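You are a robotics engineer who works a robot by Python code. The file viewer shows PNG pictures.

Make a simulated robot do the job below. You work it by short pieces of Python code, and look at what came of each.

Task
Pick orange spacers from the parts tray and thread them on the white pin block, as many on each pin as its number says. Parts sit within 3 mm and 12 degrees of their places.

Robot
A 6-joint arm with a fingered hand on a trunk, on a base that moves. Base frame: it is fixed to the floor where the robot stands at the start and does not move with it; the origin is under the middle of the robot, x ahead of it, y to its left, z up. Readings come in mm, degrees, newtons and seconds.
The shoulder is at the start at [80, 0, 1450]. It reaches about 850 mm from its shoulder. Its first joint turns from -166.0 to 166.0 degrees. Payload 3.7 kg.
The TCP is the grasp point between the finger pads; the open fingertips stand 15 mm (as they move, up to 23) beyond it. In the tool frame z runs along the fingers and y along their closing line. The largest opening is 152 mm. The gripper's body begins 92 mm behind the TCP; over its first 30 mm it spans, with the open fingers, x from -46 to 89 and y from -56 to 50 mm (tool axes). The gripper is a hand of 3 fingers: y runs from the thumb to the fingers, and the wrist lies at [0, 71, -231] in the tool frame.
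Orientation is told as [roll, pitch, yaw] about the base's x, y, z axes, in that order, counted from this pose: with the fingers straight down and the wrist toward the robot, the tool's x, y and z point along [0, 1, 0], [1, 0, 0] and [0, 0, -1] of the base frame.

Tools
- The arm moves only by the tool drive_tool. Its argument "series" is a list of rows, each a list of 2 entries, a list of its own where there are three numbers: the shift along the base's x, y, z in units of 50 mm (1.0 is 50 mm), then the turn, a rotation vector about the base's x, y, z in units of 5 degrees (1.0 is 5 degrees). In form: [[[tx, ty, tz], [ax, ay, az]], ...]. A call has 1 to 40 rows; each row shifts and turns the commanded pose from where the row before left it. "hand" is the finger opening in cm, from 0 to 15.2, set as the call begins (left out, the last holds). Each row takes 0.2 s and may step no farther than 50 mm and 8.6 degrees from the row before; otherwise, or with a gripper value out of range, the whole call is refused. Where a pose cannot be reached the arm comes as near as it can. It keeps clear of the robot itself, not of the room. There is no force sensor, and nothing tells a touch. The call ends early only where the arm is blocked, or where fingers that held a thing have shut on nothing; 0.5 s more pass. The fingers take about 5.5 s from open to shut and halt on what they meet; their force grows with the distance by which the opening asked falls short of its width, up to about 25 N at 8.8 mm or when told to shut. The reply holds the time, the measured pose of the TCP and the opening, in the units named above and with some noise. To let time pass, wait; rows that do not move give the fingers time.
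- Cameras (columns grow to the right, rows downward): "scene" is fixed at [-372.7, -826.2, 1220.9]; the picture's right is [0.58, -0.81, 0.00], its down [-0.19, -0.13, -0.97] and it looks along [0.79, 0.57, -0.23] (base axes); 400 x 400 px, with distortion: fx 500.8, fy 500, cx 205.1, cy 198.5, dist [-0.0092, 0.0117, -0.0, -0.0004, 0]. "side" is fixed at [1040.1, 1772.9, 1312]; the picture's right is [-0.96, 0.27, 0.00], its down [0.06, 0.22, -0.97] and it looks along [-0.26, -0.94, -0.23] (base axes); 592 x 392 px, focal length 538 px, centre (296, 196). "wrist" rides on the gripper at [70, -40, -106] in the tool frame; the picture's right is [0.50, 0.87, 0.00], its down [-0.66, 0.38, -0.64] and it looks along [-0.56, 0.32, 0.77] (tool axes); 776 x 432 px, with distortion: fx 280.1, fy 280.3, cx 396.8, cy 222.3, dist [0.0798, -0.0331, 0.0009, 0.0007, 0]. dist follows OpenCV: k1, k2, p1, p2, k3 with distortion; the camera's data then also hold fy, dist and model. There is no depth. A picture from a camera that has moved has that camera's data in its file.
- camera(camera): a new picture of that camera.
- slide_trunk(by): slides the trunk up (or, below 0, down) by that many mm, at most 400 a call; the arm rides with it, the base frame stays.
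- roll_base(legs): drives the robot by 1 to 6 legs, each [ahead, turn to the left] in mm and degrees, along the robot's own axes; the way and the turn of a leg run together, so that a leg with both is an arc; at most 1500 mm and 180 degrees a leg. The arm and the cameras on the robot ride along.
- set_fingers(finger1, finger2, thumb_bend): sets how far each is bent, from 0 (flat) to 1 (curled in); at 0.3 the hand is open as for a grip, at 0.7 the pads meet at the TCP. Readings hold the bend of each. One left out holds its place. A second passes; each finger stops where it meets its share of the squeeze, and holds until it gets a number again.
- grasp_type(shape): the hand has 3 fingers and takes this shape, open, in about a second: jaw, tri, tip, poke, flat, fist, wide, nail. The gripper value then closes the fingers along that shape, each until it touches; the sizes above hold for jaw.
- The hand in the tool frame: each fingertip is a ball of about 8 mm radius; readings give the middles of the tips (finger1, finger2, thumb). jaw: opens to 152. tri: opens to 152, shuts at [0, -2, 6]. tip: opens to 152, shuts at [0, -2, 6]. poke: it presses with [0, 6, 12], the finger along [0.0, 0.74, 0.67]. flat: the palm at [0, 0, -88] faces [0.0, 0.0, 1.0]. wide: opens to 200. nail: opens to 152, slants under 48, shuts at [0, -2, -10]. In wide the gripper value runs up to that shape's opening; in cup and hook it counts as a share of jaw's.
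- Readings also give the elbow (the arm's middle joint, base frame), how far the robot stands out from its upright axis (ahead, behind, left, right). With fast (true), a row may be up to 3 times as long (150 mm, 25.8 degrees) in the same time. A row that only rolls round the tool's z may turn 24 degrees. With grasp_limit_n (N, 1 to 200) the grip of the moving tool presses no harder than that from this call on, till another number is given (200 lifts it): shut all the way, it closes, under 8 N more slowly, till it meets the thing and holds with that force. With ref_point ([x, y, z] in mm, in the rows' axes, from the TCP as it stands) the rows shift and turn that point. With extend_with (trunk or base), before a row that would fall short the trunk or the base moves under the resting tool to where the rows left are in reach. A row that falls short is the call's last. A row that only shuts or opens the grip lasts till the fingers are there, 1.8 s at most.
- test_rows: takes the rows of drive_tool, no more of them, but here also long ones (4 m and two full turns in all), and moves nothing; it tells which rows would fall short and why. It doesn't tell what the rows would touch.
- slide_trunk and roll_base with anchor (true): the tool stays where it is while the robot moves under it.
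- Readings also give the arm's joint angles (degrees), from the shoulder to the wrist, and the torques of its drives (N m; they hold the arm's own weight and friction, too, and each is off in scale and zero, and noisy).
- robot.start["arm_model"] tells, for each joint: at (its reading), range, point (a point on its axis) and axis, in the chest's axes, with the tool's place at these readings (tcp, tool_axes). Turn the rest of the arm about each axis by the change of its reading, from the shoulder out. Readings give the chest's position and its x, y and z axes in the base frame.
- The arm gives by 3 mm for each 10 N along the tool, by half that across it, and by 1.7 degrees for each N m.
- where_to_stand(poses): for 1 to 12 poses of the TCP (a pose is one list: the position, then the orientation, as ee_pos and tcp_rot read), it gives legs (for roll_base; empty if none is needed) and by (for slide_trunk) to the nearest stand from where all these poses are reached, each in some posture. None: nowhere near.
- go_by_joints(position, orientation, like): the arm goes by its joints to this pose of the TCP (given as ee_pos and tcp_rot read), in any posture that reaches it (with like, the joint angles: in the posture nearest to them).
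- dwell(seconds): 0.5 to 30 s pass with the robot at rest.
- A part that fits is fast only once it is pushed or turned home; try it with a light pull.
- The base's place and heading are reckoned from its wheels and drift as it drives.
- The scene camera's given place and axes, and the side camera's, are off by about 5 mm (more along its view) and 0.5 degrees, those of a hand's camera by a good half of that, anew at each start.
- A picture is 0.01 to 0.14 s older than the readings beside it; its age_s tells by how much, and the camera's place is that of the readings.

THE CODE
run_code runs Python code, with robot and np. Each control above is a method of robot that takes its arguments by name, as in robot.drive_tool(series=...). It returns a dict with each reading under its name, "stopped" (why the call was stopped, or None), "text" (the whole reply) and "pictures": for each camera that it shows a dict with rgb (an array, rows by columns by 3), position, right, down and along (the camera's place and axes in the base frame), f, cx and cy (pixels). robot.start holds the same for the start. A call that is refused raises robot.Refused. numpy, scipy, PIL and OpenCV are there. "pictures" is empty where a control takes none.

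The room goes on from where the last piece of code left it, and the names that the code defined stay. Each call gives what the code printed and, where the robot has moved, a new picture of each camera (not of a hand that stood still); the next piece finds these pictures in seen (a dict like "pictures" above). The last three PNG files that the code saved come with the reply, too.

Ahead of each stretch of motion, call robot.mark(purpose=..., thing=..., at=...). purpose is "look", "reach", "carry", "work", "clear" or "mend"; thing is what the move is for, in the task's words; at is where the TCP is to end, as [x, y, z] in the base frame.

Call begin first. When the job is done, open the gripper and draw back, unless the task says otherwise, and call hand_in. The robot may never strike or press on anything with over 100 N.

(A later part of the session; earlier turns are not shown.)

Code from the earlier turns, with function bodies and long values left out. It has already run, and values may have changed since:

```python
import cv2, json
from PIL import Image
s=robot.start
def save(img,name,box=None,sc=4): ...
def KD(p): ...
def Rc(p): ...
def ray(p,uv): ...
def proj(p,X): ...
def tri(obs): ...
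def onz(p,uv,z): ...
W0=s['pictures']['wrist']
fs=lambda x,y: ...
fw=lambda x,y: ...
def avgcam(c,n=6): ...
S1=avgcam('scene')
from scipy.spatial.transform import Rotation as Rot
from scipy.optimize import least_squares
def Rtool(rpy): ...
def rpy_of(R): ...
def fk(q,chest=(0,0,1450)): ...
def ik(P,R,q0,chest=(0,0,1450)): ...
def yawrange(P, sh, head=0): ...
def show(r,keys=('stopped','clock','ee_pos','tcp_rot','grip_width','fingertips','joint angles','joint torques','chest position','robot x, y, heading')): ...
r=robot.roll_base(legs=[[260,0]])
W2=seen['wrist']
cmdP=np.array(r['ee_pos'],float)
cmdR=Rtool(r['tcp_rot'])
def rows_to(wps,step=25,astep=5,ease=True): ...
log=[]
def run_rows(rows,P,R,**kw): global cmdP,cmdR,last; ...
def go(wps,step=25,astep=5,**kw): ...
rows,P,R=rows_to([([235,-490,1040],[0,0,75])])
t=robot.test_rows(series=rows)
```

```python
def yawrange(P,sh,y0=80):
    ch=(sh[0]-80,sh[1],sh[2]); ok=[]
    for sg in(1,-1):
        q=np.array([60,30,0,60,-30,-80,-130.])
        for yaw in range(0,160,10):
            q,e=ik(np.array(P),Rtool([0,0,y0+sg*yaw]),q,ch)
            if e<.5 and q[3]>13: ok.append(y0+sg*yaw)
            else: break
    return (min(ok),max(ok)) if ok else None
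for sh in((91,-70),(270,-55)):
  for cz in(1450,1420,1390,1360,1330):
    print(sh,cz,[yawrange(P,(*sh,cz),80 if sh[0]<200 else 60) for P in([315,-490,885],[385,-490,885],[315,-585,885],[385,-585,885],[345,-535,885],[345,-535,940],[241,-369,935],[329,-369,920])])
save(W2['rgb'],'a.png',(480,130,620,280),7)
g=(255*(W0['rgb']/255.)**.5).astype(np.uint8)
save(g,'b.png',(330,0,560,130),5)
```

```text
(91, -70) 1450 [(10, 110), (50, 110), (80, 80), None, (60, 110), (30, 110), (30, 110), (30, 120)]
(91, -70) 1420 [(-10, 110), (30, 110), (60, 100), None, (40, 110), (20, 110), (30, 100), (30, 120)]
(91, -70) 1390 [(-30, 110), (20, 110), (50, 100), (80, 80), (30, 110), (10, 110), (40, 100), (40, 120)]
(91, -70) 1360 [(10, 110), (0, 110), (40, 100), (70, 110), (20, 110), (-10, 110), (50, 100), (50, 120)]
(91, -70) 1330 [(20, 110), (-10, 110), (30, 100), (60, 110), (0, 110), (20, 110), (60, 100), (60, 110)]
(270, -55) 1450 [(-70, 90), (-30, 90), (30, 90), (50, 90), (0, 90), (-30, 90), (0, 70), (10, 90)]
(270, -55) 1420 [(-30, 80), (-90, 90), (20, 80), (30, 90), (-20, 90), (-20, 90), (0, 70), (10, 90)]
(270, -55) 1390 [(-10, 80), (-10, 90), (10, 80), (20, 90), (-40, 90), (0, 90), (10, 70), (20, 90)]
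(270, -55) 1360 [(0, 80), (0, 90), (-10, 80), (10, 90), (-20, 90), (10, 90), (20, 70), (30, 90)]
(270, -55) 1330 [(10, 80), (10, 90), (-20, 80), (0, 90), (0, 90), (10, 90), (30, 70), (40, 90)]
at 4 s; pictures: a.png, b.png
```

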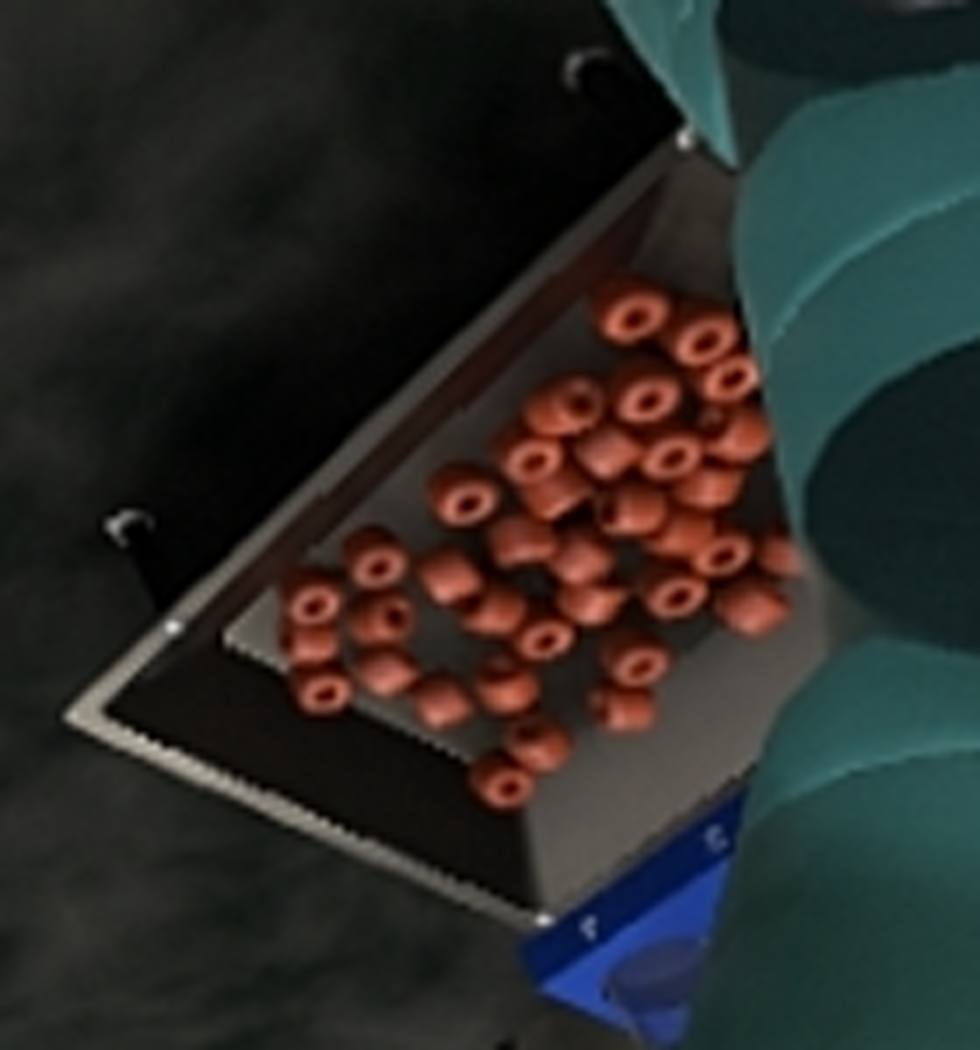

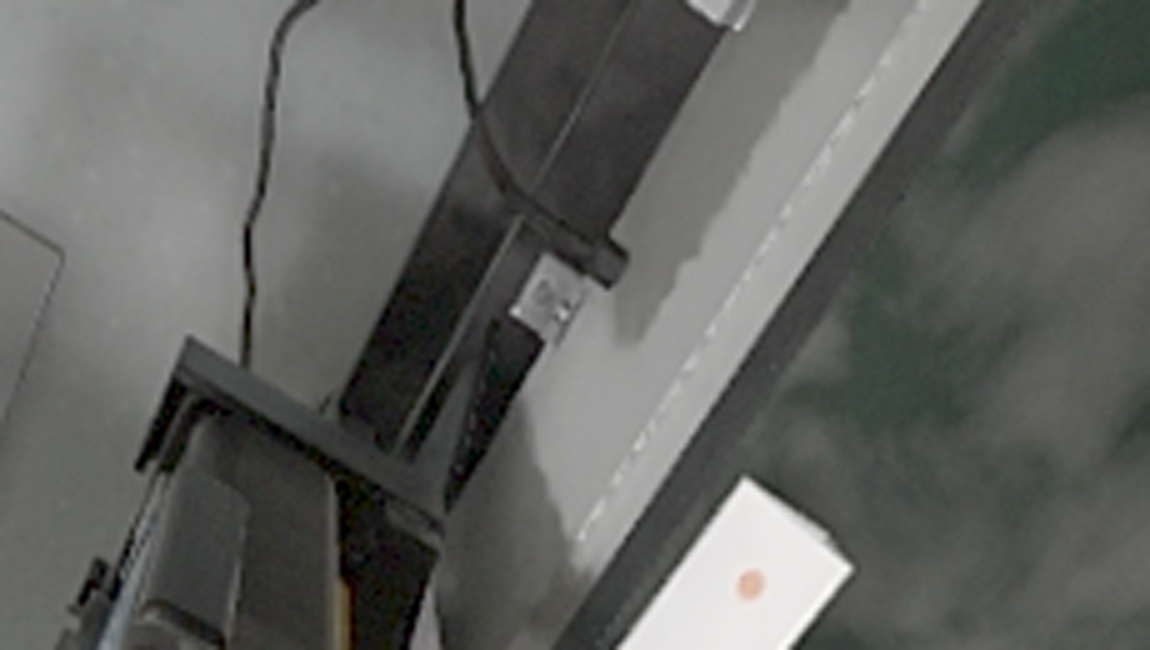

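```python
rows,P,R=rows_to([([352,-528,1035],[0,0,75])],step=28,astep=5.5)
t=robot.test_rows(series=rows); print(t['text'])
if 'every row is in reach' in t['text']:
    robot.mark(purpose='reach',thing='orange spacers in the parts tray',at=[352,-528,960])
    r=robot.grasp_type(shape='nail'); show(r,('stopped','clock','fingertips','grip_width'))
    r=run_rows(rows,P,R,hand=2.2); print(r['text'])
```

```text
every row is in reach
fingertips at the last pose, as now bent (base frame): [[291.0, -470.0, 1030.0], [432.0, -507.0, 1030.0], [329.0, -610.0, 1030.0]]
stopped None
clock 4.5
fingertips [[72.4, 41.5, 6.5], [-73.1, 42.7, 5.6], [-0.9, -84.2, 5.5]]
grip_width 152.1
clock: 7.9
ee_pos: [350.7, -529.3, 1035.9]
tcp_rot: [0.2, 0.1, 75.1]
grip_width: 22.2
shape: nail
bend: [0.71, 0.71, 0.56]
fingertips: [[15.7, 9.8, -10.1], [-16.6, 8.9, -10.0], [0.4, -18.9, -9.9]]
joint angles: [62.7, 42.7, 0.0, 64.5, -26.7, -76.7, -138.7]
joint torques: [0.47, 14.23, 0.1, 4.64, -0.29, 0.38, 0.07]
elbow: [251.5, -228.1, 1222.3]
joints allow a turn about the tool's z of: [50.0, -30.0]
trunk travel left (down, up): [-810.0, 30.0]
robot x, y, heading: [52.4, 1.5, 0.0]
stands out: [373.0, 268.0, 304.0, 604.0]
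chest position: [52.3, -0.8, 1449.4]
chest axes: [[1.0, 0.0006, 0.0002], [-0.0006, 1.0, 0.0001], [-0.0002, -0.0001, 1.0]]
at 8 s; pictures: scene, wrist, side
```

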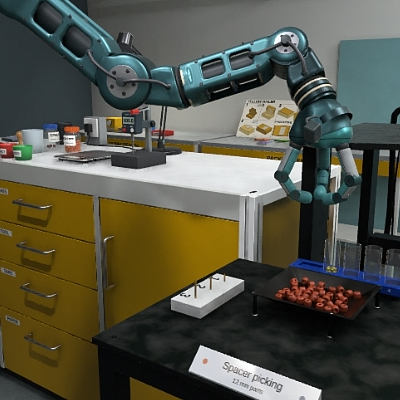

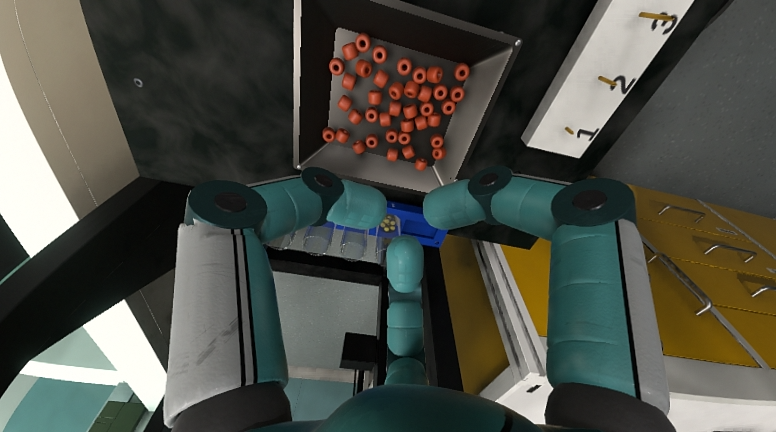

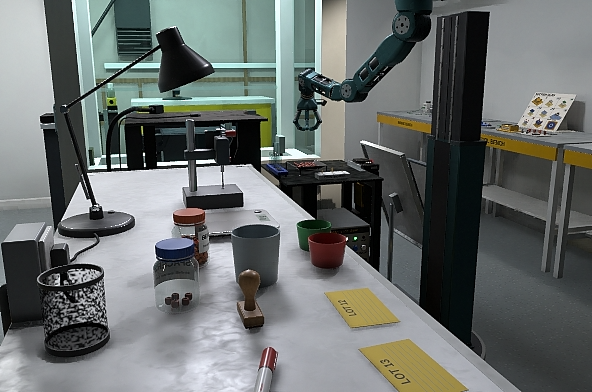

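```python
W3=avgcam('wrist',5);S3=avgcam('scene',5);r3=r
save(S3['rgb'],'a.png',(265,135,375,220),10)
save(W3['rgb'],'b.png',(280,0,540,300),4)
```

```text
at 8 s; pictures: a.png, b.png
```

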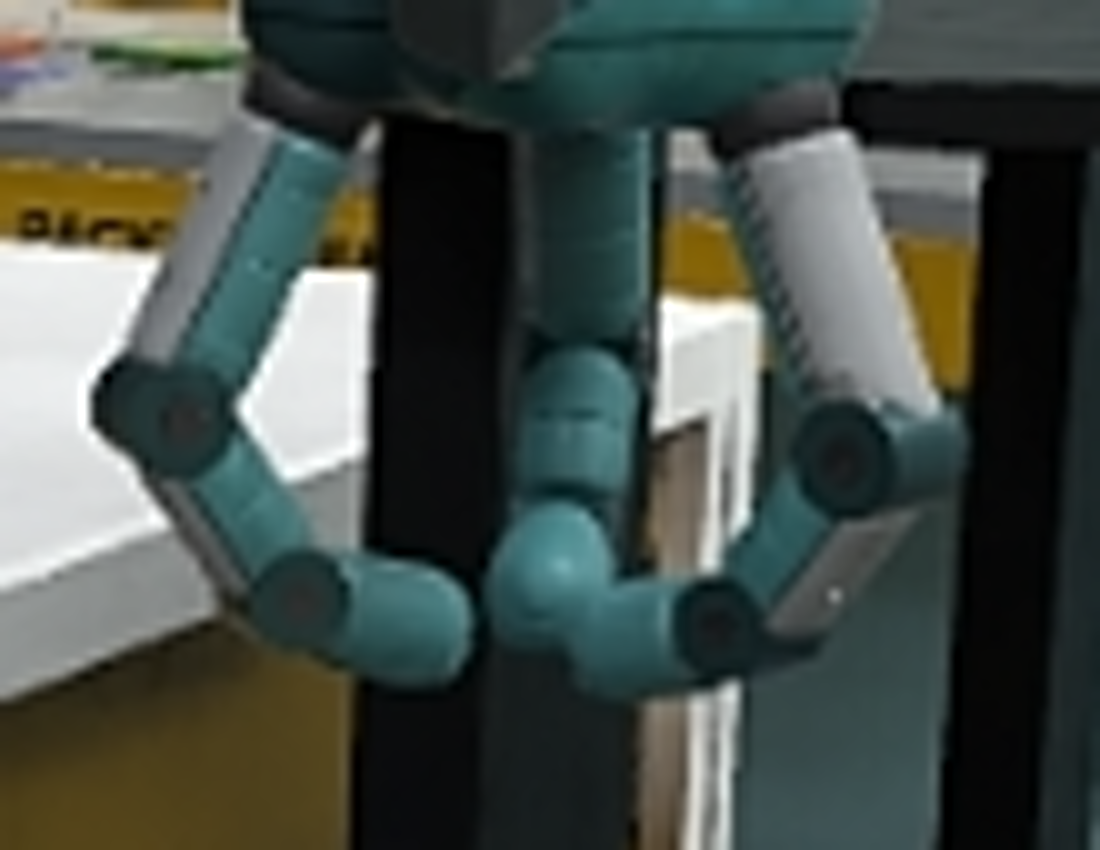

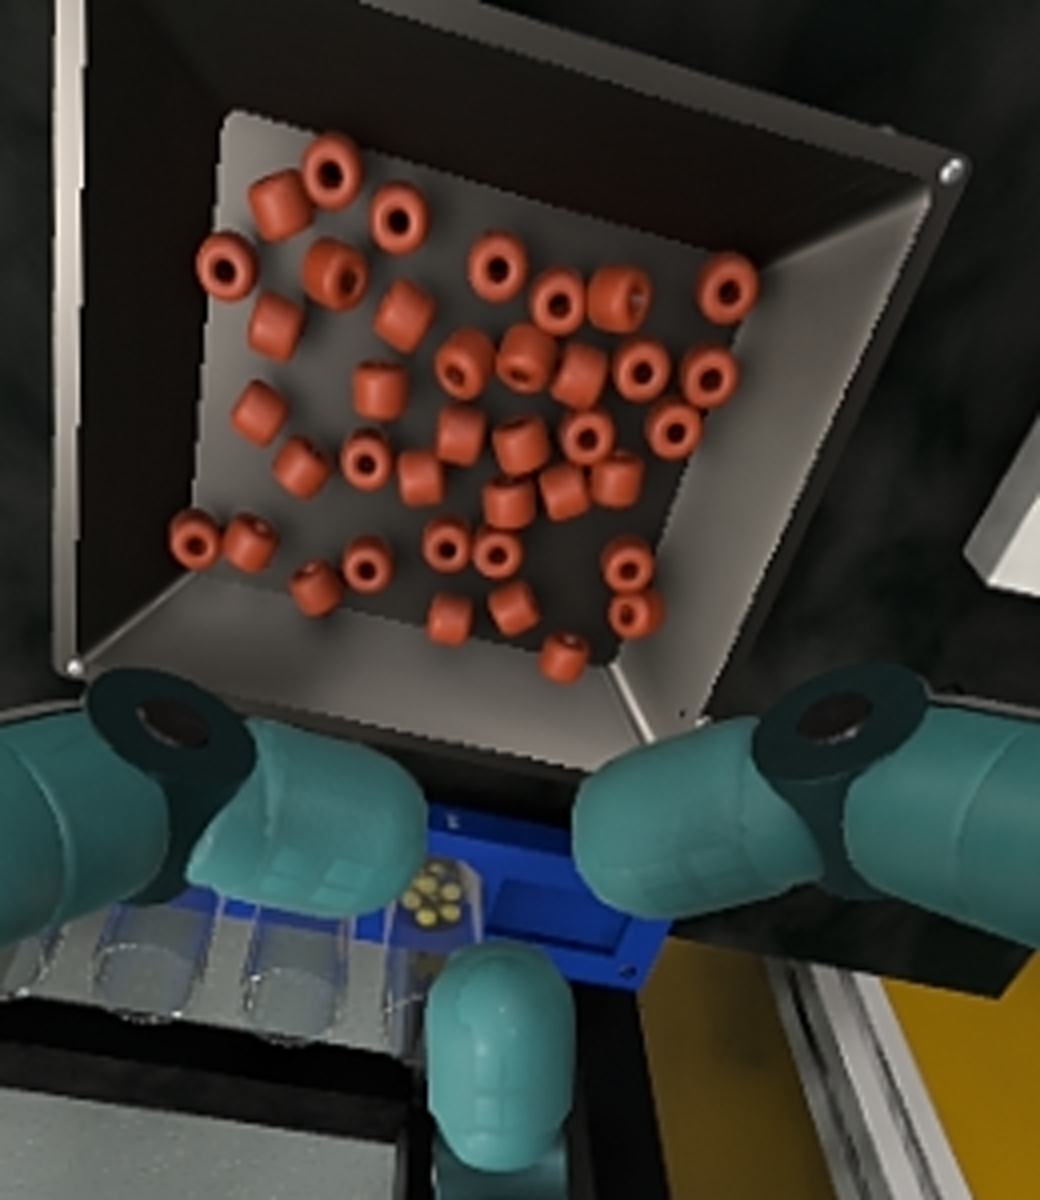

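```python
robot.mark(purpose='reach',thing='orange spacers in the parts tray',at=[352,-528,965])
r=robot.grasp_type(shape='tip'); show(r,('stopped','clock','fingertips','grip_width'))
r=robot.roll_base(legs=[[0,-60]],anchor=True); print(r['text'])
if not r['stopped']:
    r=robot.slide_trunk(by=-70); print(r['text'])
```

```text
stopped None
clock 8.8
fingertips [[71.4, 41.0, 7.4], [-71.8, 40.6, 6.3], [0.8, -82.6, 7.4]]
grip_width 145.4
clock: 18.1
ee_pos: [347.3, -531.0, 1035.0]
tcp_rot: [0.0, 0.2, 74.8]
grip_width: 151.1
shape: tip
bend: [0.3, 0.3, 0.3]
fingertips: [[73.1, 42.0, 6.1], [-72.2, 42.4, 7.4], [-0.9, -84.2, 5.8]]
joint angles: [-5.2, 35.3, 0.0, 78.8, -29.7, -86.3, -135.5]
joint torques: [-0.17, 13.01, 0.03, 4.77, -0.43, 0.32, 0.1]
elbow: [221.5, -255.4, 1192.2]
trunk travel left (down, up): [-810.0, 30.0]
robot x, y, heading: [55.5, 1.2, -60.3]
stands out: [680.0, 268.0, 304.0, 304.0]
chest position: [52.8, -0.7, 1449.3]
chest axes: [[0.4943, -0.8693, -0.0001], [0.8693, 0.4943, -0.0001], [0.0001, 0.0, 1.0]]
clock: 19.5
ee_pos: [348.2, -530.9, 966.7]
tcp_rot: [0.0, 0.2, 74.8]
grip_width: 151.1
shape: tip
bend: [0.3, 0.3, 0.3]
fingertips: [[73.1, 42.0, 6.1], [-72.2, 42.4, 7.4], [-0.9, -84.2, 5.8]]
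joint angles: [-5.3, 35.3, 0.0, 79.0, -29.7, -86.5, -135.5]
joint torques: [-0.08, 12.66, -0.17, 4.05, -0.4, 0.47, 0.06]
elbow: [221.8, -255.1, 1120.2]
trunk travel left (down, up): [-740.0, 100.0]
robot x, y, heading: [55.5, 1.2, -60.2]
stands out: [680.0, 268.0, 304.0, 304.0]
chest position: [52.5, -1.1, 1380.6]
chest axes: [[0.4947, -0.869, -0.0001], [0.869, 0.4947, 0.0], [0.0, -0.0001, 1.0]]
at 20 s; pictures: scene, wrist, side
```

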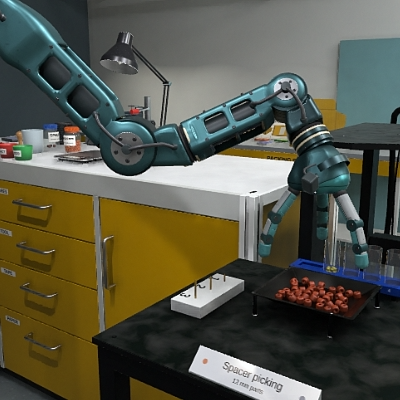

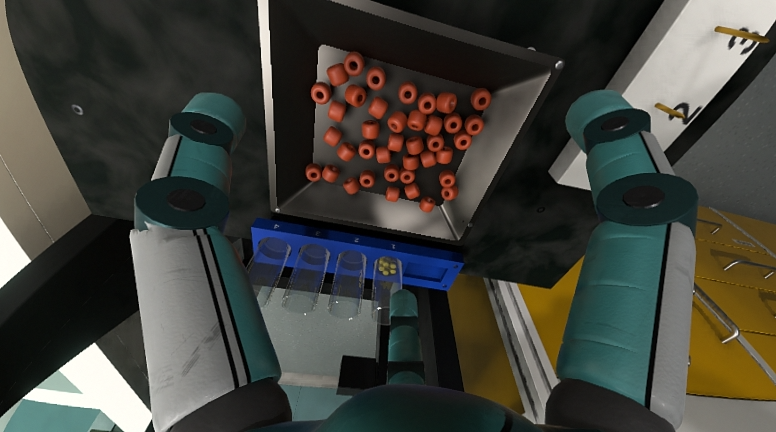

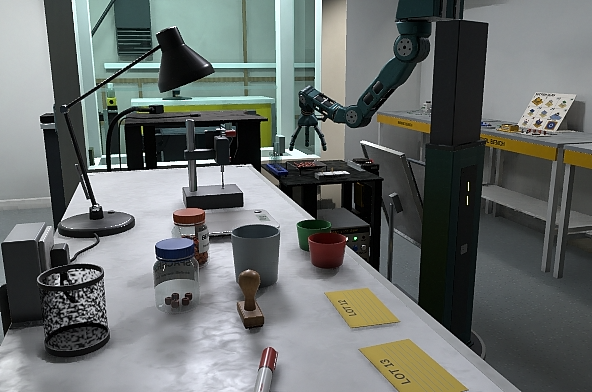

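```python
W4=avgcam('wrist',6);S4=avgcam('scene',6);r4=r
print({k:v for k,v in W4.items() if k not in('rgb','all')})
for W,rr in((W0,s),(W3,r3),(W4,r4)):
    Rt=Rtool(rr['tcp_rot']); print(Rt.T@(W['position']-np.array(rr['ee_pos'])),(Rt.T@Rc(W)).T.ravel()*100)
def ortho(p,z,x0,x1,y0,y1,sc=8):
    # picture: right = +y, down = +x
    xs=np.arange(x0,x1,1/sc);ys=np.arange(y0,y1,1/sc)
    X,Y=np.meshgrid(xs,ys,indexing='ij')
    uv=projv(p,np.stack([X.ravel(),Y.ravel(),np.full(X.size,z)],1)).reshape(len(xs),len(ys),2).astype(np.float32)
    return cv2.remap(p['rgb'],uv[...,0],uv[...,1],cv2.INTER_CUBIC)
def projv(p,X):
    K,D=KD(p);Y=(np.atleast_2d(X)-np.array(p['position']))@np.linalg.inv(Rc(p)).T
    x=Y[:,0]/Y[:,2];y=Y[:,1]/Y[:,2];r2=x*x+y*y;k=1+D[0]*r2+D[1]*r2**2+D[4]*r2**3
    return np.stack([K[0,0]*(x*k+2*D[2]*x*y+D[3]*(r2+2*x*x))+K[0,2],K[1,1]*(y*k+D[2]*(r2+2*y*y)+2*D[3]*x*y)+K[1,2]],1)
save(W4['rgb'],'a.png',(295,35,505,225),6)
Image.fromarray(ortho(W4,879,285,415,-610,-465)).save('b.png')
```

```text
{'position': array([ 269.4, -552.5, 1071.3]), 'right': array([-0.26,  0.97, -0.  ]), 'down': array([0.74, 0.2 , 0.64]), 'along': array([ 0.62,  0.16, -0.77]), 'f': 280.1, 'cx': 396.8, 'cy': 222.3, 'fy': 280.3, 'dist': array([ 0.08, -0.03,  0.  ,  0.  ,  0.  ]), 'model': 'radial', 'age_s': 0.092}
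[  71.6   -41.32 -105.17] [ 49.98  86.62   0.08 -66.28  38.3  -64.34 -55.76  32.11  76.55]
[  69.58  -39.92 -106.49] [ 50.    86.6    0.36 -66.2   38.47 -64.33 -55.84  31.91  76.56]
[  70.38  -41.87 -104.45] [ 50.1   86.55  -0.26 -66.21  38.12 -64.52 -55.74  32.49  76.41]
at 20 s; pictures: a.png, b.png
```

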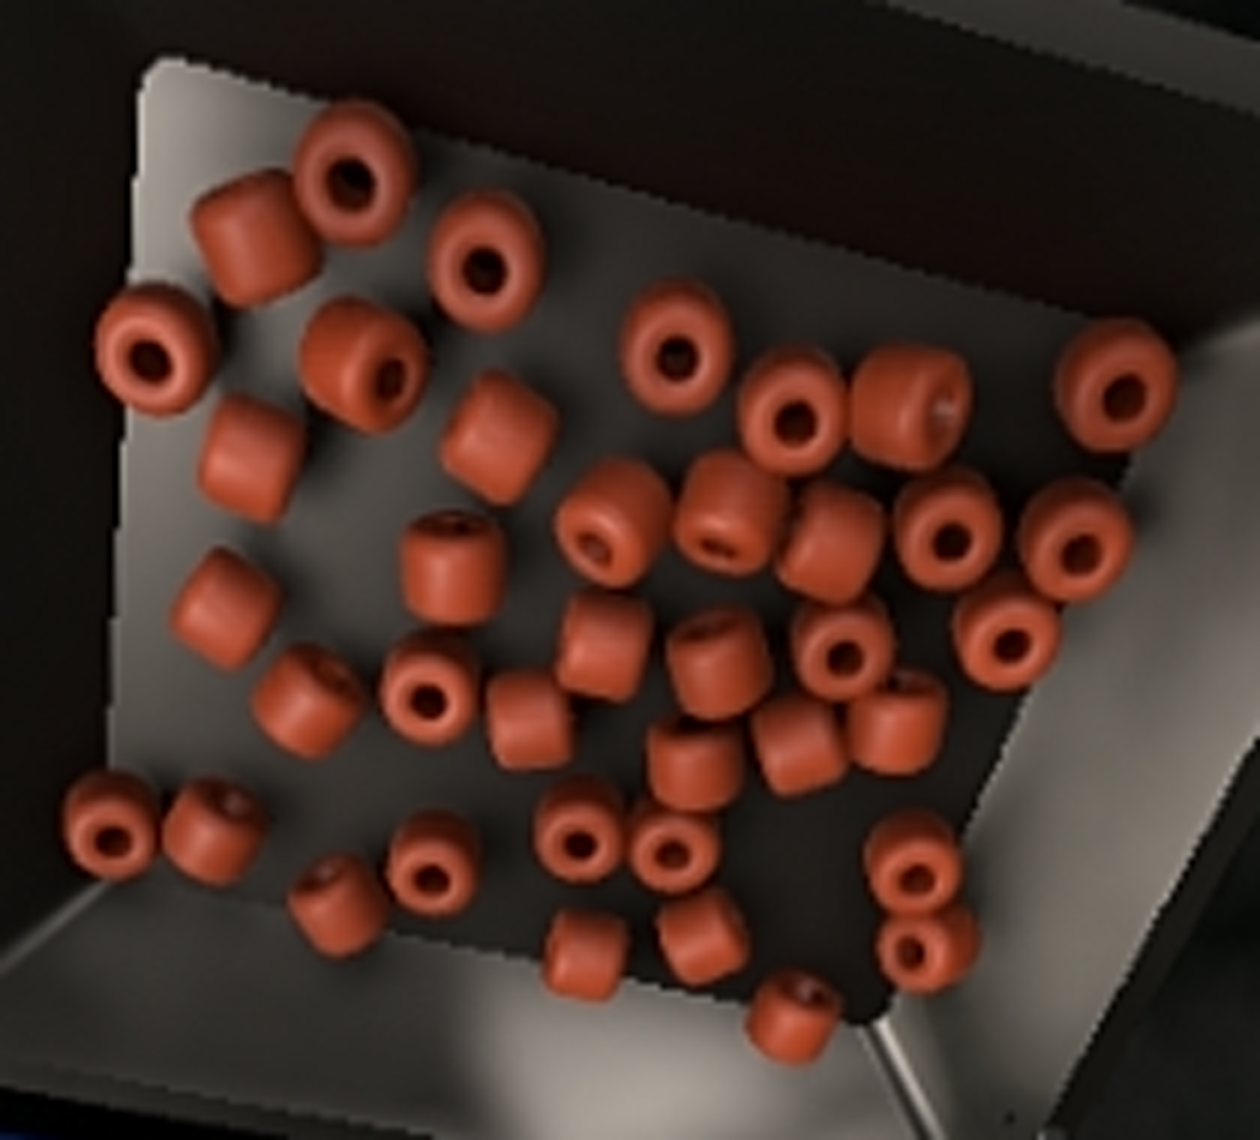

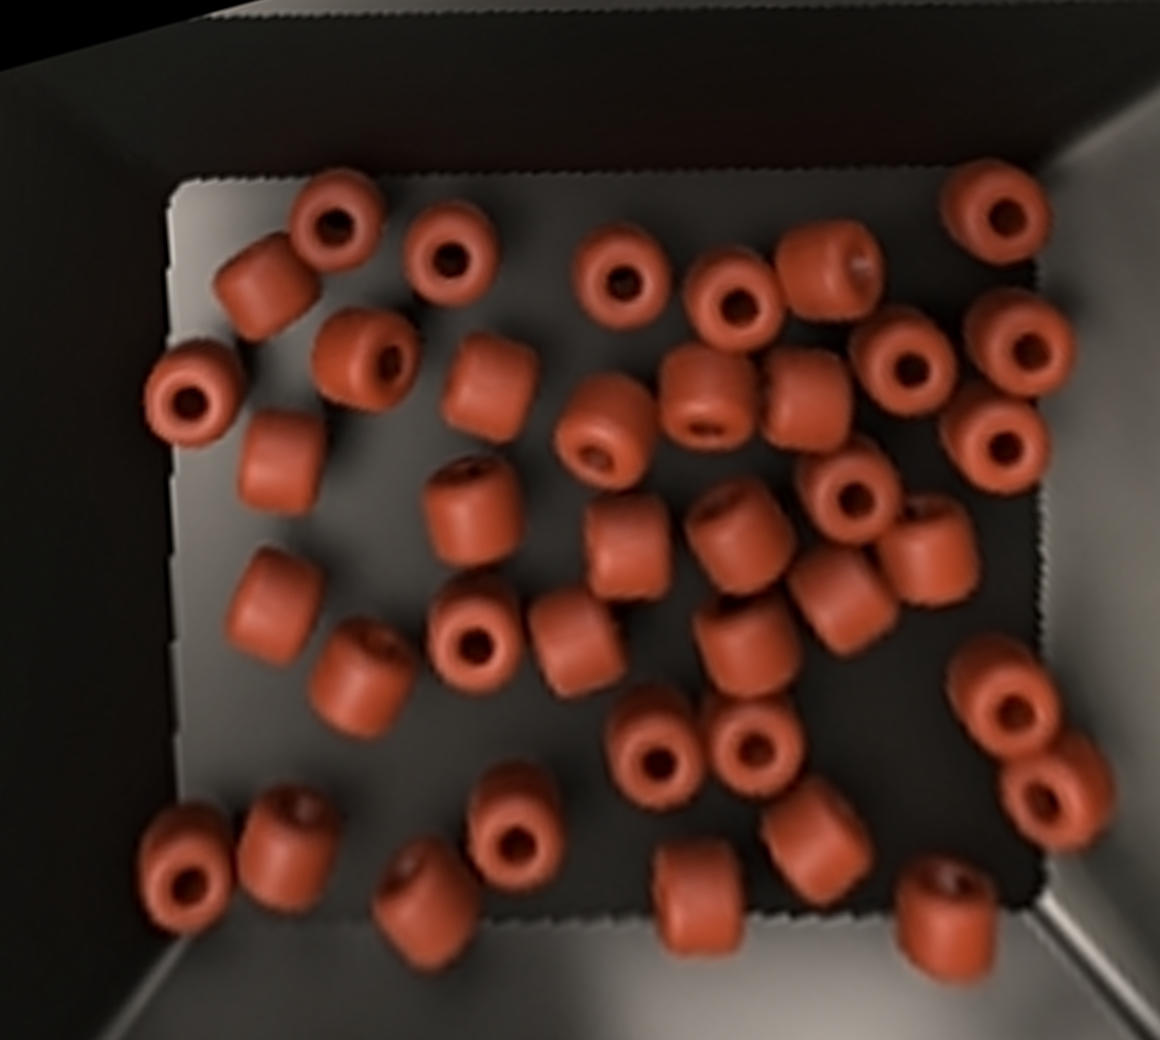

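```python
holes0=dict(A=(335,226),B=(451,259),C=(624,284),D=(738,306),E=(1006,217),F=(1031,352),G=(911,369),H=(1006,449),I=(855,499),J=(189,403),K=(477,648),L=(659,763),M=(756,750),N=(1016,713),O=(517,845),P=(187,887))
H0={k:np.array([285+v[1]/8,-610+v[0]/8,879]) for k,v in holes0.items()}
def darkc(img,uv,rad,it=5):
    U=8;u,v=uv;R=int(rad*2+4)
    x0,y0=int(u)-R,int(v)-R
    sub=cv2.resize(img[y0:y0+2*R+1,x0:x0+2*R+1,0].astype(np.float32),None,fx=U,fy=U,interpolation=cv2.INTER_CUBIC)
    yy,xx=np.mgrid[:sub.shape[0],:sub.shape[1]];xx=(xx+.5)/U-.5+x0;yy=(yy+.5)/U-.5+y0
    for i in range(it):
        m=(xx-u)**2+(yy-v)**2<rad**2
        th=(sub[m].min()+np.percentile(sub[m],90))/2
        w=np.clip(th-sub,0,15)*m
        u,v=(w*xx).sum()/w.sum(),(w*yy).sum()/w.sum()
    return np.array([u,v])
o4={k:darkc(W4['rgb'],proj(W4,X),5.5) for k,X in H0.items()}
h3=dict(A=(330,174),B=(398,220),C=(497,268),D=(558,304),E=(731,291),F=(712,379),G=(643,373),H=(676,432),I=(588,439),J=(224,268),K=(366,463),L=(447,549),M=(497,555),N=(629,570),O=(366,570),P=(196,545))
o3={k:darkc(W3['rgb'],(280+(v[0]+.5)/4-.5,(v[1]+.5)/4-.5),4) for k,v in h3.items()}
h2=dict(A=(314,605),B=(378,568),C=(468,502),D=(535,461),E=(637,317),F=(707,342),G=(650,400),H=(734,377),I=(675,456),J=(325,694),K=(545,639),L=(678,596),M=(724,553),O=(642,664),P=(508,789))
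o2={k:darkc(W2['rgb'],(480+(v[0]+.5)/7-.5,130+(v[1]+.5)/7-.5),2.4) for k,v in h2.items()}
hs=dict(A=(830,474),B=(750,445),C=(631,404),D=(556,380),E=(340,351),F=(366,313),H=(416,295),J=(992,453),P=(1122,324),O=(873,281),K=(848,333))
oS={k:np.array((245+(v[0]+.5)/10-.5,260+(v[1]+.5)/10-.5)) for k,v in hs.items()}
for k in H0:
    ob=[(W4,o4[k]),(W3,o3[k])]
    out=[tri(ob)]
    if k in o2: out.append(tri([(W3,o3[k]),(W2,o2[k])]))
    if k in oS: out.append(tri([(W4,o4[k]),(S4,oS[k])]))
    print(k,*out)
save(W4['rgb'],'a.png',(530,0,776,245),4)
save(W4['rgb'],'b.png',(120,80,260,245),6)
```

```text
A (array([ 322.37, -570.87,  839.58]), [0.59, 0.59]) (array([ 314.37, -569.04,  884.76]), [1.98, 1.98]) (array([ 312.31, -567.9 ,  883.2 ]), [0.02, 0.02])
B (array([ 326.93, -553.73,  841.01]), [0.21, 0.21]) (array([ 318.44, -554.59,  884.52]), [1.77, 1.77]) (array([ 316.48, -553.46,  882.49]), [0.24, 0.24])
C (array([ 328.84, -528.94,  847.38]), [0.22, 0.22]) (array([ 321.11, -533.28,  884.76]), [1.7, 1.7]) (array([ 319.3 , -532.26,  882.64]), [0.24, 0.24])
D (array([ 330.61, -513.58,  853.83]), [0.5, 0.5]) (array([ 323.86, -519.36,  885.09]), [1.67, 1.67]) (array([ 322.39, -517.98,  881.81]), [0.27, 0.27])
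E (array([ 316.5 , -479.09,  862.95]), [0.94, 0.94]) (array([ 313.01, -486.61,  884.89]), [1.66, 1.66]) (array([ 311.33, -485.09,  882.25]), [0.33, 0.33])
F (array([ 334.38, -475.84,  863.  ]), [0.66, 0.66]) (array([ 329.19, -483.5 ,  884.98]), [1.6, 1.6]) (array([ 327.8 , -481.76,  882.02]), [0.69, 0.69])
G (array([ 337.78, -490.95,  859.78]), [0.59, 0.59]) (array([ 331.56, -498.06,  884.82]), [1.68, 1.68])
H (array([ 347.62, -478.94,  862.35]), [0.6, 0.6]) (array([ 341.1 , -486.54,  884.92]), [1.66, 1.66]) (array([ 339.8 , -484.81,  881.79]), [0.6, 0.6])
I (array([ 355.2 , -498.68,  860.3 ]), [0.38, 0.38]) (array([ 347.31, -504.91,  885.12]), [1.63, 1.63])
J (array([ 343.76, -589.77,  855.5 ]), [0.81, 0.81]) (array([ 333.46, -586.11,  894.35]), [2.61, 2.61]) (array([ 333.91, -585.57,  883.22]), [0.08, 0.08])
K (array([ 375.88, -550.16,  858.81]), [0.25, 0.25]) (array([ 363.34, -551.36,  891.2 ]), [1.66, 1.66]) (array([ 363.4 , -550.46,  883.52]), [0.22, 0.22])
L (array([ 390.68, -525.33,  861.25]), [0.09, 0.09]) (array([ 379.87, -528.8 ,  884.77]), [1.73, 1.73])
M (array([ 388.41, -512.33,  861.88]), [0.03, 0.03]) (array([ 377.  , -517.14,  887.53]), [1.56, 1.56])
N (array([ 382.13, -478.39,  864.73]), [0.34, 0.34])
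O (array([ 401.35, -544.57,  861.88]), [0.27, 0.27]) (array([ 390.01, -546.22,  884.64]), [1.7, 1.7]) (array([ 388.01, -545.23,  882.71]), [0.43, 0.43])
P (array([ 405.02, -588.31,  865.  ]), [0.68, 0.68]) (array([ 390.1 , -585.63,  894.48]), [2.26, 2.26]) (array([ 392.65, -585.64,  883.56]), [0.06, 0.06])
at 20 s; pictures: a.png, b.png
```

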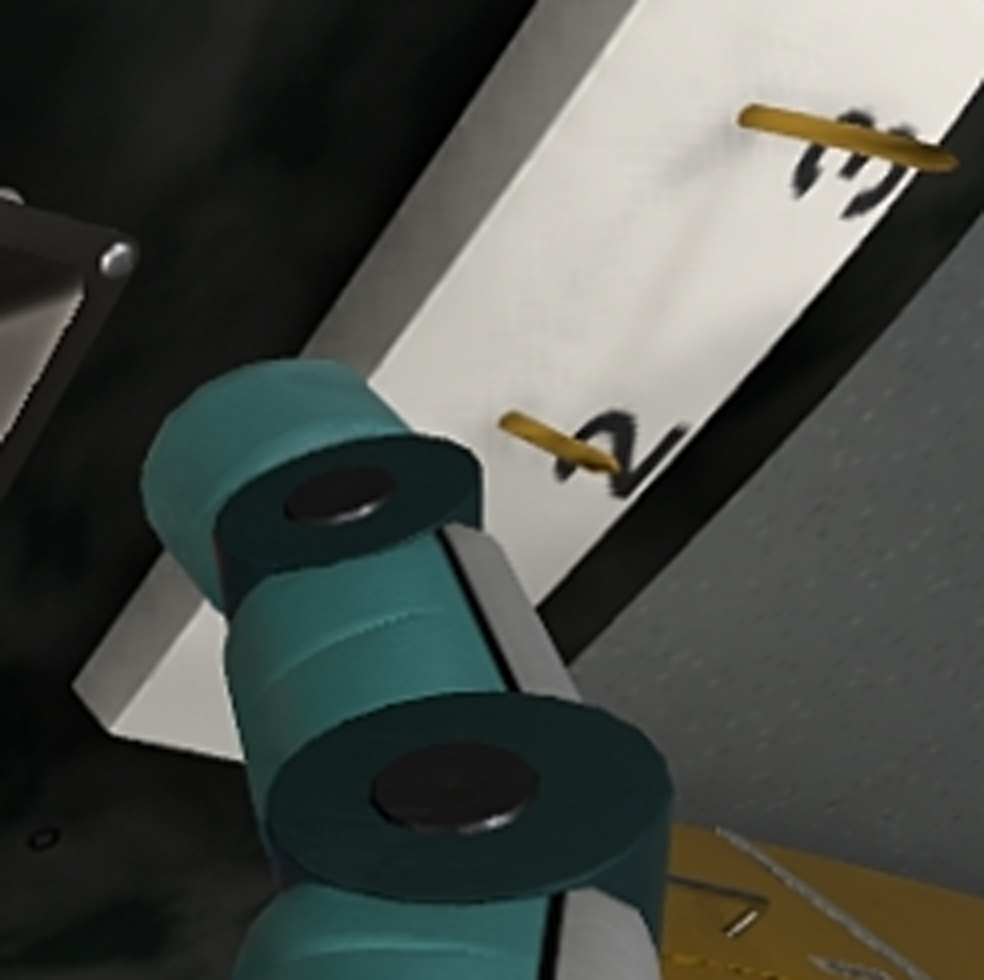

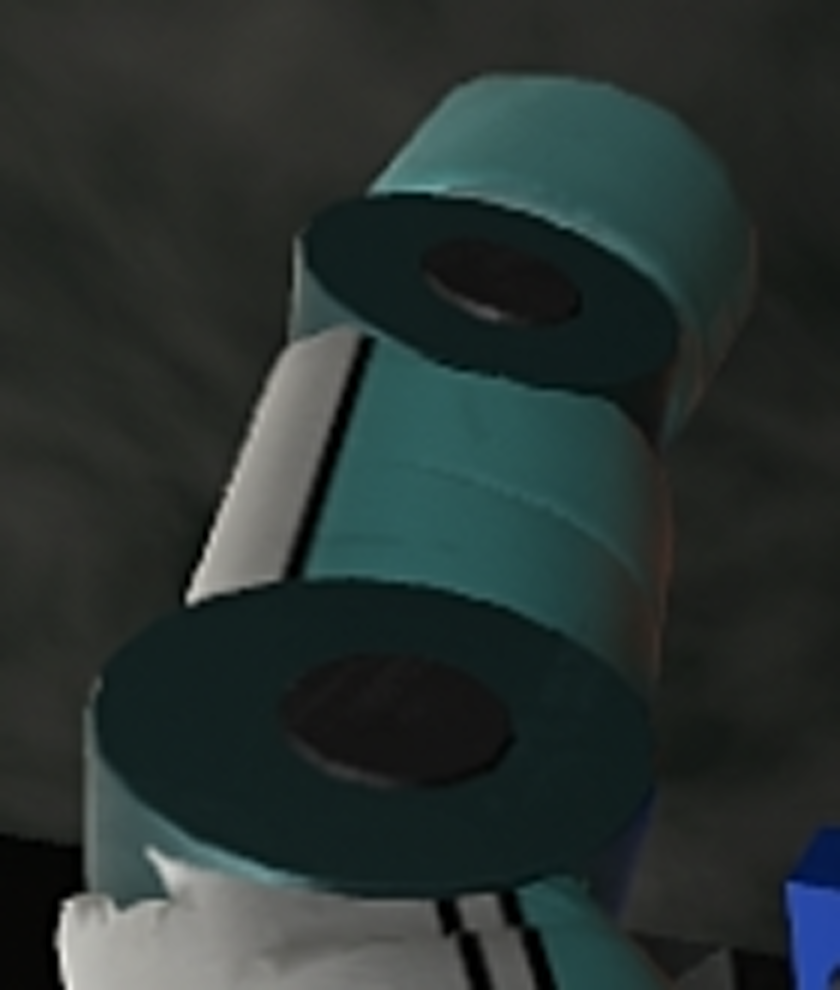

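```python
def orange(img):
    f=img.astype(np.float32); return np.clip((f[...,0]-0.5*(f[...,1]+f[...,2])-8)/45,0,1)
SP=dict(R=5.85,H=10.0,fil=1.9,rh=2.15)
def rays_grid(p,x0,y0,x1,y1):
    K,D=KD(p);yy,xx=np.mgrid[y0:y1,x0:x1]
    xy=cv2.undistortPointsIter(np.stack([xx.ravel(),yy.ravel()],1)[:,None].astype(float),K,D,None,None,(3,50,1e-9))[:,0]
    d=np.c_[xy,np.ones(len(xy))]@Rc(p).T; return d/np.linalg.norm(d,axis=1)[:,None]
def sil(o,d,c,ax,R,H,fil):
    t=(d@(c-o))[:,None]+np.linspace(-6,6,25)[None]
    X=o-c+d[:,None]*t[...,None]
    h=X@ax; rr=np.sqrt(np.maximum((X**2).sum(-1)-h*h,0))
    a=rr-(R-fil);b=np.abs(h)-(H/2-fil)
    sd=np.hypot(np.maximum(a,0),np.maximum(b,0))+np.minimum(np.maximum(a,b),0)-fil
    return sd.min(1)
ly0=[(266,286),(366,359),(490,387),(282,462),(606,432),(709,396),(806,399),(830,271),(473,510),(628,547),(741,535),(927,550),(843,600),(749,645),(578,643),(275,605),(362,678),(289,847),(428,903),(698,898),(817,841),(946,918),(1056,793)]
ZF=873.0
sp={}
for k in H0:
    X=onz(W4,o4[k],ZF+SP['H']-0.6); sp[k]=dict(x=X[0],y=X[1],up=True,th=0)
for i,(c,rw) in enumerate(ly0): sp['l%d'%i]=dict(x=285+rw/8,y=-610+c/8,up=False,th=0)
def pose_sp(e,zf):
    if e['up']: return np.array([e['x'],e['y'],zf+SP['H']/2]),np.array([0,0,1.])
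    return np.array([e['x'],e['y'],zf+SP['R']]),np.array([np.cos(e['th']),np.sin(e['th']),0])
def fit_one(p,M,sp,k,zf,valid=None):
    e=sp[k];c,ax=pose_sp(e,zf);u,v=projv(p,c)[0];o=np.array(p['position']);rad=int(11*p['f']/((c-o)@p['along']))+1
    x0,y0,x1,y1=max(0,int(u)-rad),max(0,int(v)-rad),int(u)+rad+1,int(v)+rad+1
    d=rays_grid(p,x0,y0,x1,y1);m=M[y0:y1,x0:x1].ravel()
    w=np.ones(len(d)) if valid is None else valid[y0:y1,x0:x1].ravel()
    oth=np.full(len(d),9.)
    for j,f in sp.items():
        if j!=k and np.hypot(f['x']-e['x'],f['y']-e['y'])<24: oth=np.minimum(oth,sil(o,d,*pose_sp(f,zf),SP['R'],SP['H'],SP['fil']))
    def res(x):
        sd=np.minimum(oth,sil(o,d,*pose_sp(dict(x=x[0],y=x[1],th=x[2],up=e['up']),zf),SP['R'],SP['H'],SP['fil']))
        return (1/(1+np.exp(sd/.25))-m)*w
    best=min((least_squares(res,[e['x'],e['y'],t],diff_step=1e-4,max_nfev=12) for t in ([1] if e['up'] else [1,1.8,2.6,3.4])),key=lambda o:o.cost)
    e['x'],e['y'],e['th']=best.x; return best.cost
M4=orange(W4['rgb'])
import time;t0=time.time()
for it in range(2):
    for k in sp:
        if not sp[k]['up']: fit_one(W4,M4,sp,k,ZF)
print(time.time()-t0)
def overlay(p,sp,zf,box,sc=6,extra=()):
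    im=cv2.resize(p['rgb'][box[1]:box[3],box[0]:box[2]],None,fx=sc,fy=sc,interpolation=cv2.INTER_CUBIC).copy()
    T=lambda X:((projv(p,X)-box[:2]+.5)*sc-.5)
    a=np.linspace(0,2*np.pi,40)
    for k,e in sp.items():
        c,ax=pose_sp(e,zf);u=np.cross(ax,[.3,.5,.8]);u/=np.linalg.norm(u);v=np.cross(ax,u);ring=np.outer(np.cos(a),u)+np.outer(np.sin(a),v)
        P=np.concatenate([c+ring*(SP['R']-SP['fil']+SP['fil']*np.cos(b))+sg*ax*(SP['H']/2-SP['fil']+SP['fil']*np.sin(b)) for sg in(1,-1) for b in np.linspace(0,1.57,5)])
        cv2.polylines(im,[cv2.convexHull(T(P).round().astype(np.int32))],True,(0,255,0) if e['up'] else (0,200,255),1,cv2.LINE_AA)
        sg=np.sign(ax@(np.array(p['position'])-c))
        cv2.polylines(im,[T(c+ring*SP['rh']+sg*ax*(SP['H']/2-.6)).round().astype(np.int32)],True,(255,255,0),1,cv2.LINE_AA)
        cv2.putText(im,k,tuple(int(t) for t in T(c)[0]+[-20,-20]),0,.6,(255,255,255),2)
    for P in extra: cv2.polylines(im,[T(np.array(P)).round().astype(np.int32)],True,(255,0,255),1,cv2.LINE_AA)
    return im
Image.fromarray(overlay(W4,sp,ZF,(295,35,505,225))).save('a.png')
f4=lambda x,y:(295+(x+.5)/6-.5,35+(y+.5)/6-.5)
for uv in((140,100),(112,740),(200,66),(1080,316),(1130,460),(975,820),(400,937),(720,1000)): print(onz(W4,f4(*uv),ZF))
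```

```text
11.22939133644104
[ 313.1  -590.06  873.  ]
[ 384.66 -588.51  873.  ]
[ 308.64 -584.55  873.  ]
[ 307.08 -490.41  873.  ]
[ 319.49 -478.3   873.  ]
[ 366.9  -476.96  873.  ]
[ 404.79 -547.7   873.  ]
[ 403.61 -500.98  873.  ]
at 20 s; pictures: a.png
```

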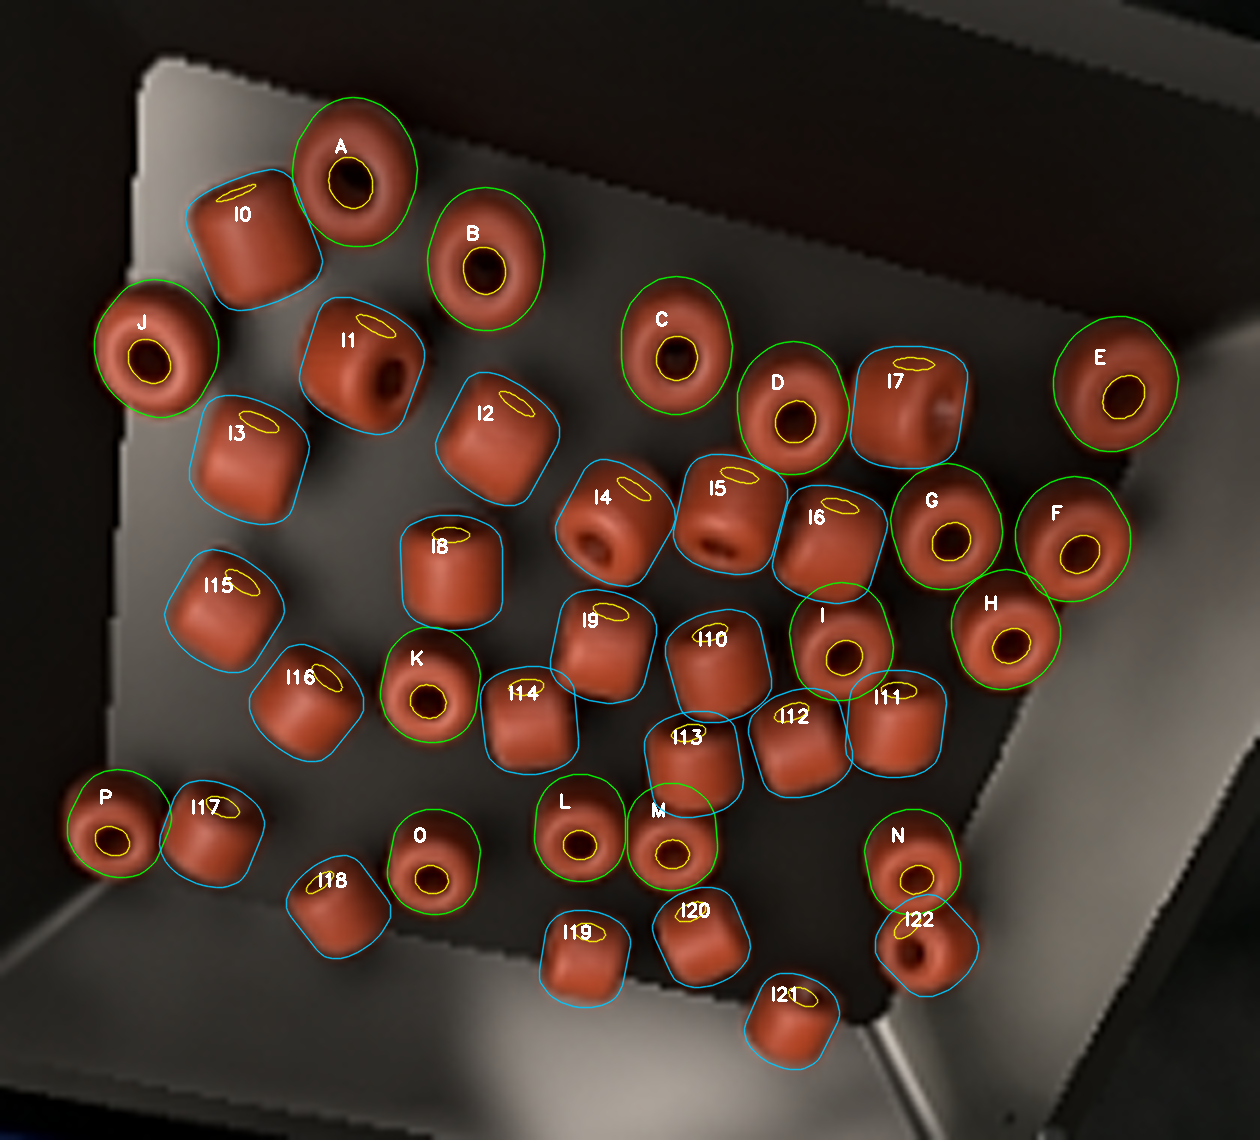

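```python
RF=8.25
TC=np.array([356.1,-533.3]);TA=np.radians(1.2);TH=np.array([48.2,55.9])
def wall_d(P):
    q=P-TC; u=q[...,0]*np.cos(TA)+q[...,1]*np.sin(TA); v=-q[...,0]*np.sin(TA)+q[...,1]*np.cos(TA)
    return np.minimum(TH[0]-np.abs(u),TH[1]-np.abs(v))
def fdirs(yaw): # finger1, finger2, thumb in base xy
    a=np.radians(yaw+np.array([60,-60,180.])); return np.stack([np.cos(a),np.sin(a)],1)
def search(sp,k,yaws=range(0,120,3),offmax=5,rs=np.arange(15,22.1,.5),wallm=1.0,top=1):
    names=list(sp);C=np.array([[e['x'],e['y']] for e in sp.values()]);rad=np.array([5.85 if e['up'] else 6.0 for e in sp.values()]);i=names.index(k)
    g=np.arange(-offmax,offmax+.1,.5);off=np.array([(a,b) for a in g for b in g if a*a+b*b<=offmax**2+1e-6])
    out=[]
    for yaw in yaws:
        fd=fdirs(yaw)
        for rr in rs:
            F=C[i]+off[:,None]+fd[None]*rr
            cl=(np.linalg.norm(F[:,:,None]-C[None,None],axis=-1)-rad-RF).min(-1)
            cl=np.minimum(cl,wall_d(F)-wallm)
            sc=np.minimum(cl.min(1),1.5)-.12*np.linalg.norm(off,axis=1)-.08*(rr-15)
            j=sc.argmax(); out.append((sc[j],yaw,rr,off[j],cl[j]))
    out.sort(key=lambda t:-t[0]); return out[:top]
for k in sp:
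    if sp[k]['up']:
        for om in(1.5,5):
            sc,yaw,rr,off,cl=search(sp,k,offmax=om)[0]; print(k,np.array([sp[k]['x'],sp[k]['y']]),round(sc,1),'yaw',yaw,'r',rr,off,cl)
```

```text
A [ 312.48 -567.94] -6.6 yaw 48 r 15.0 [ 1. -1.] [-6.28 -6.46 -6.42]
A [ 312.48 -567.94] -5.5 yaw 54 r 15.5 [ 2.  -4.5] [-4.5  -4.89 -4.6 ]
B [ 316.61 -553.68] -5.8 yaw 54 r 22.0 [ 1. -1.] [-3.09 -4.12 -5.07]
B [ 316.61 -553.68] -4.3 yaw 60 r 22.0 [ 1.  -4.5] [-2.41 -3.07 -3.2 ]
C [ 319.46 -532.45] -6.6 yaw 72 r 15.0 [-1.5  0. ] [-0.71 -6.41 -6.41]
C [ 319.46 -532.45] -4.8 yaw 66 r 15.0 [-5.  0.] [-2.97 -4.2  -2.94]
D [ 322.32 -518.34] -4.9 yaw 42 r 22.0 [1.  0.5] [-4.24 -4.19 -1.91]
D [ 322.32 -518.34] -4.9 yaw 42 r 22.0 [1.5 1. ] [-3.74 -4.16 -2.1 ]
E [ 311.39 -485.48] -7.0 yaw 48 r 15.0 [ 0.  -1.5] [-6.71 -6.38 -6.8 ]
E [ 311.39 -485.48] -6.4 yaw 93 r 15.0 [4. 3.] [-5.66 -5.82 -5.  ]
F [ 327.87 -482.59] -6.5 yaw 90 r 21.0 [ 0.  -1.5] [-5.77 -5.01 -5.85]
F [ 327.87 -482.59] -6.2 yaw 84 r 15.0 [-5.  0.] [-5.57 -4.44 -5.28]
G [ 330.12 -497.15] -5.4 yaw 9 r 22.0 [-0.5  0.5] [-4.34 -4.8  -1.65]
G [ 330.12 -497.15] -5.4 yaw 9 r 22.0 [-0.5  0.5] [-4.34 -4.8  -1.65]
H [ 339.74 -485.61] -5.8 yaw 84 r 17.0 [0.  1.5] [-5.42 -1.21 -5.49]
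H [ 339.74 -485.61] -5.6 yaw 81 r 15.5 [1.5 2. ] [-5.27 -0.34 -5.26]
I [ 346.02 -504.03] -6.9 yaw 78 r 20.0 [1. 1.] [-6.33 -4.09 -5.97]
I [ 346.02 -504.03] -6.1 yaw 93 r 22.0 [-3.   3.5] [-4.99 -4.91 -4.68]
J [ 334.23 -585.78] -5.9 yaw 27 r 15.0 [0.5 0. ] [-5.8  -5.56 -3.65]
J [ 334.23 -585.78] -5.0 yaw 21 r 17.0 [3. 4.] [-4.27 -4.15 -3.26]
K [ 364.08 -550.64] -4.5 yaw 30 r 22.0 [-0.5  1. ] [-3.82 -0.91 -3.37]
K [ 364.08 -550.64] -4.2 yaw 81 r 15.5 [-4.5  0.5] [-3.66 -3.06 -3.21]
L [ 378.49 -528.15] -6.2 yaw 105 r 15.0 [-1.5  0. ] [-6.02 -4.47 -5.97]
L [ 378.49 -528.15] -4.7 yaw 99 r 15.0 [-2.5 -3.5] [-4.18 -4.19 -3.95]
M [ 376.74 -516.25] -5.2 yaw 21 r 18.0 [ 0.  -1.5] [-0.85 -4.82 -4.82]
M [ 376.74 -516.25] -4.2 yaw 24 r 15.5 [ 0.5 -4.5] [-2.98 -3.59 -3.6 ]
N [ 372.31 -484.47] -5.4 yaw 90 r 21.5 [1.5 0. ] [-4.68 -4.55 -3.42]
N [ 372.31 -484.47] -4.1 yaw 69 r 16.0 [ 3.5 -3.5] [-3.01 -3.41 -3.45]
O [ 388.45 -545.59] -3.5 yaw 87 r 15.0 [ 0.  -1.5] [-3.36  0.28 -2.45]
O [ 388.45 -545.59] -3.0 yaw 87 r 15.0 [ 0.5 -2.5] [-2.73  0.42 -2.68]
P [ 393.46 -585.9 ] -6.7 yaw 30 r 18.0 [0.  1.5] [-6.15 -6.29 -5.64]
P [ 393.46 -585.9 ] -4.7 yaw 36 r 17.5 [-2.   4.5] [-3.89 -2.98 -3.91]
at 20 s; pictures: none, as the robot has not moved
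```

```python
def clr(sp,F,wallm=1.0):
    C=np.array([[e['x'],e['y']] for e in sp.values()]);rad=np.array([5.85 if e['up'] else 6.0 for e in sp.values()])
    return np.minimum((np.linalg.norm(F[...,None,:]-C,axis=-1)-rad-RF).min(-1),wall_d(F)-wallm)
def drawmap(sp,fingers=(),sc=8,free=True):
    xs=np.arange(295,417,1/sc);ys=np.arange(-602,-465,1/sc);G=np.stack(np.meshgrid(xs,ys,indexing='ij'),-1)
    im=np.zeros(G.shape[:2]+(3,),np.uint8);im[wall_d(G)>0]=70
    if free:
        c=cv2.resize(clr(sp,G[::4,::4]),(G.shape[1],G.shape[0]));im[c>-1.5]=(90,110,60);im[c>0]=(0,200,0)
    T=lambda p:(int(round((p[1]+602)*sc)),int(round((p[0]-295)*sc)))
    for k,e in sp.items():
        cv2.circle(im,T((e['x'],e['y'])),int(5.9*sc),(230,100,50) if e['up'] else (120,70,60),-1,cv2.LINE_AA)
        cv2.putText(im,k,T((e['x']+1,e['y']-2.5)),0,sc/12,(255,255,255),max(1,sc//4))
    for F,col in fingers:
        for f in F: cv2.circle(im,T(f),int(RF*sc),col,2,cv2.LINE_AA)
    for x in range(300,411,20): cv2.putText(im,str(x),T((x,-602)),0,sc/16,(255,255,0),1)
    for y in range(-580,-470,20): cv2.putText(im,str(y),T((298,y)),0,sc/16,(255,255,0),1)
    return im
Image.fromarray(drawmap(sp)).save('a.png')
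for k,e in sp.items():
    if e['up']:
        a=np.radians(np.arange(0,180,3));d=np.stack([np.cos(a),np.sin(a)],1);c=np.array([e['x'],e['y']])
        cl=np.minimum(clr(sp,c+15*d),clr(sp,c-15*d));print(k,cl.max().round(1),cl.argmax()*3)
import os;print(os.cpu_count())
import shutil;print(shutil.which('gcc'))
```

```text
A -6.8 102
B -5.3 108
C -5.4 150
D -7.0 135
E -5.7 129
F -6.0 39
G -5.8 6
H -6.1 18
I -6.3 84
J -3.7 6
K -3.8 42
L -5.3 171
M -5.8 63
N -0.9 153
O -1.9 33
P -3.4 162
2
None
at 20 s; pictures: a.png
```

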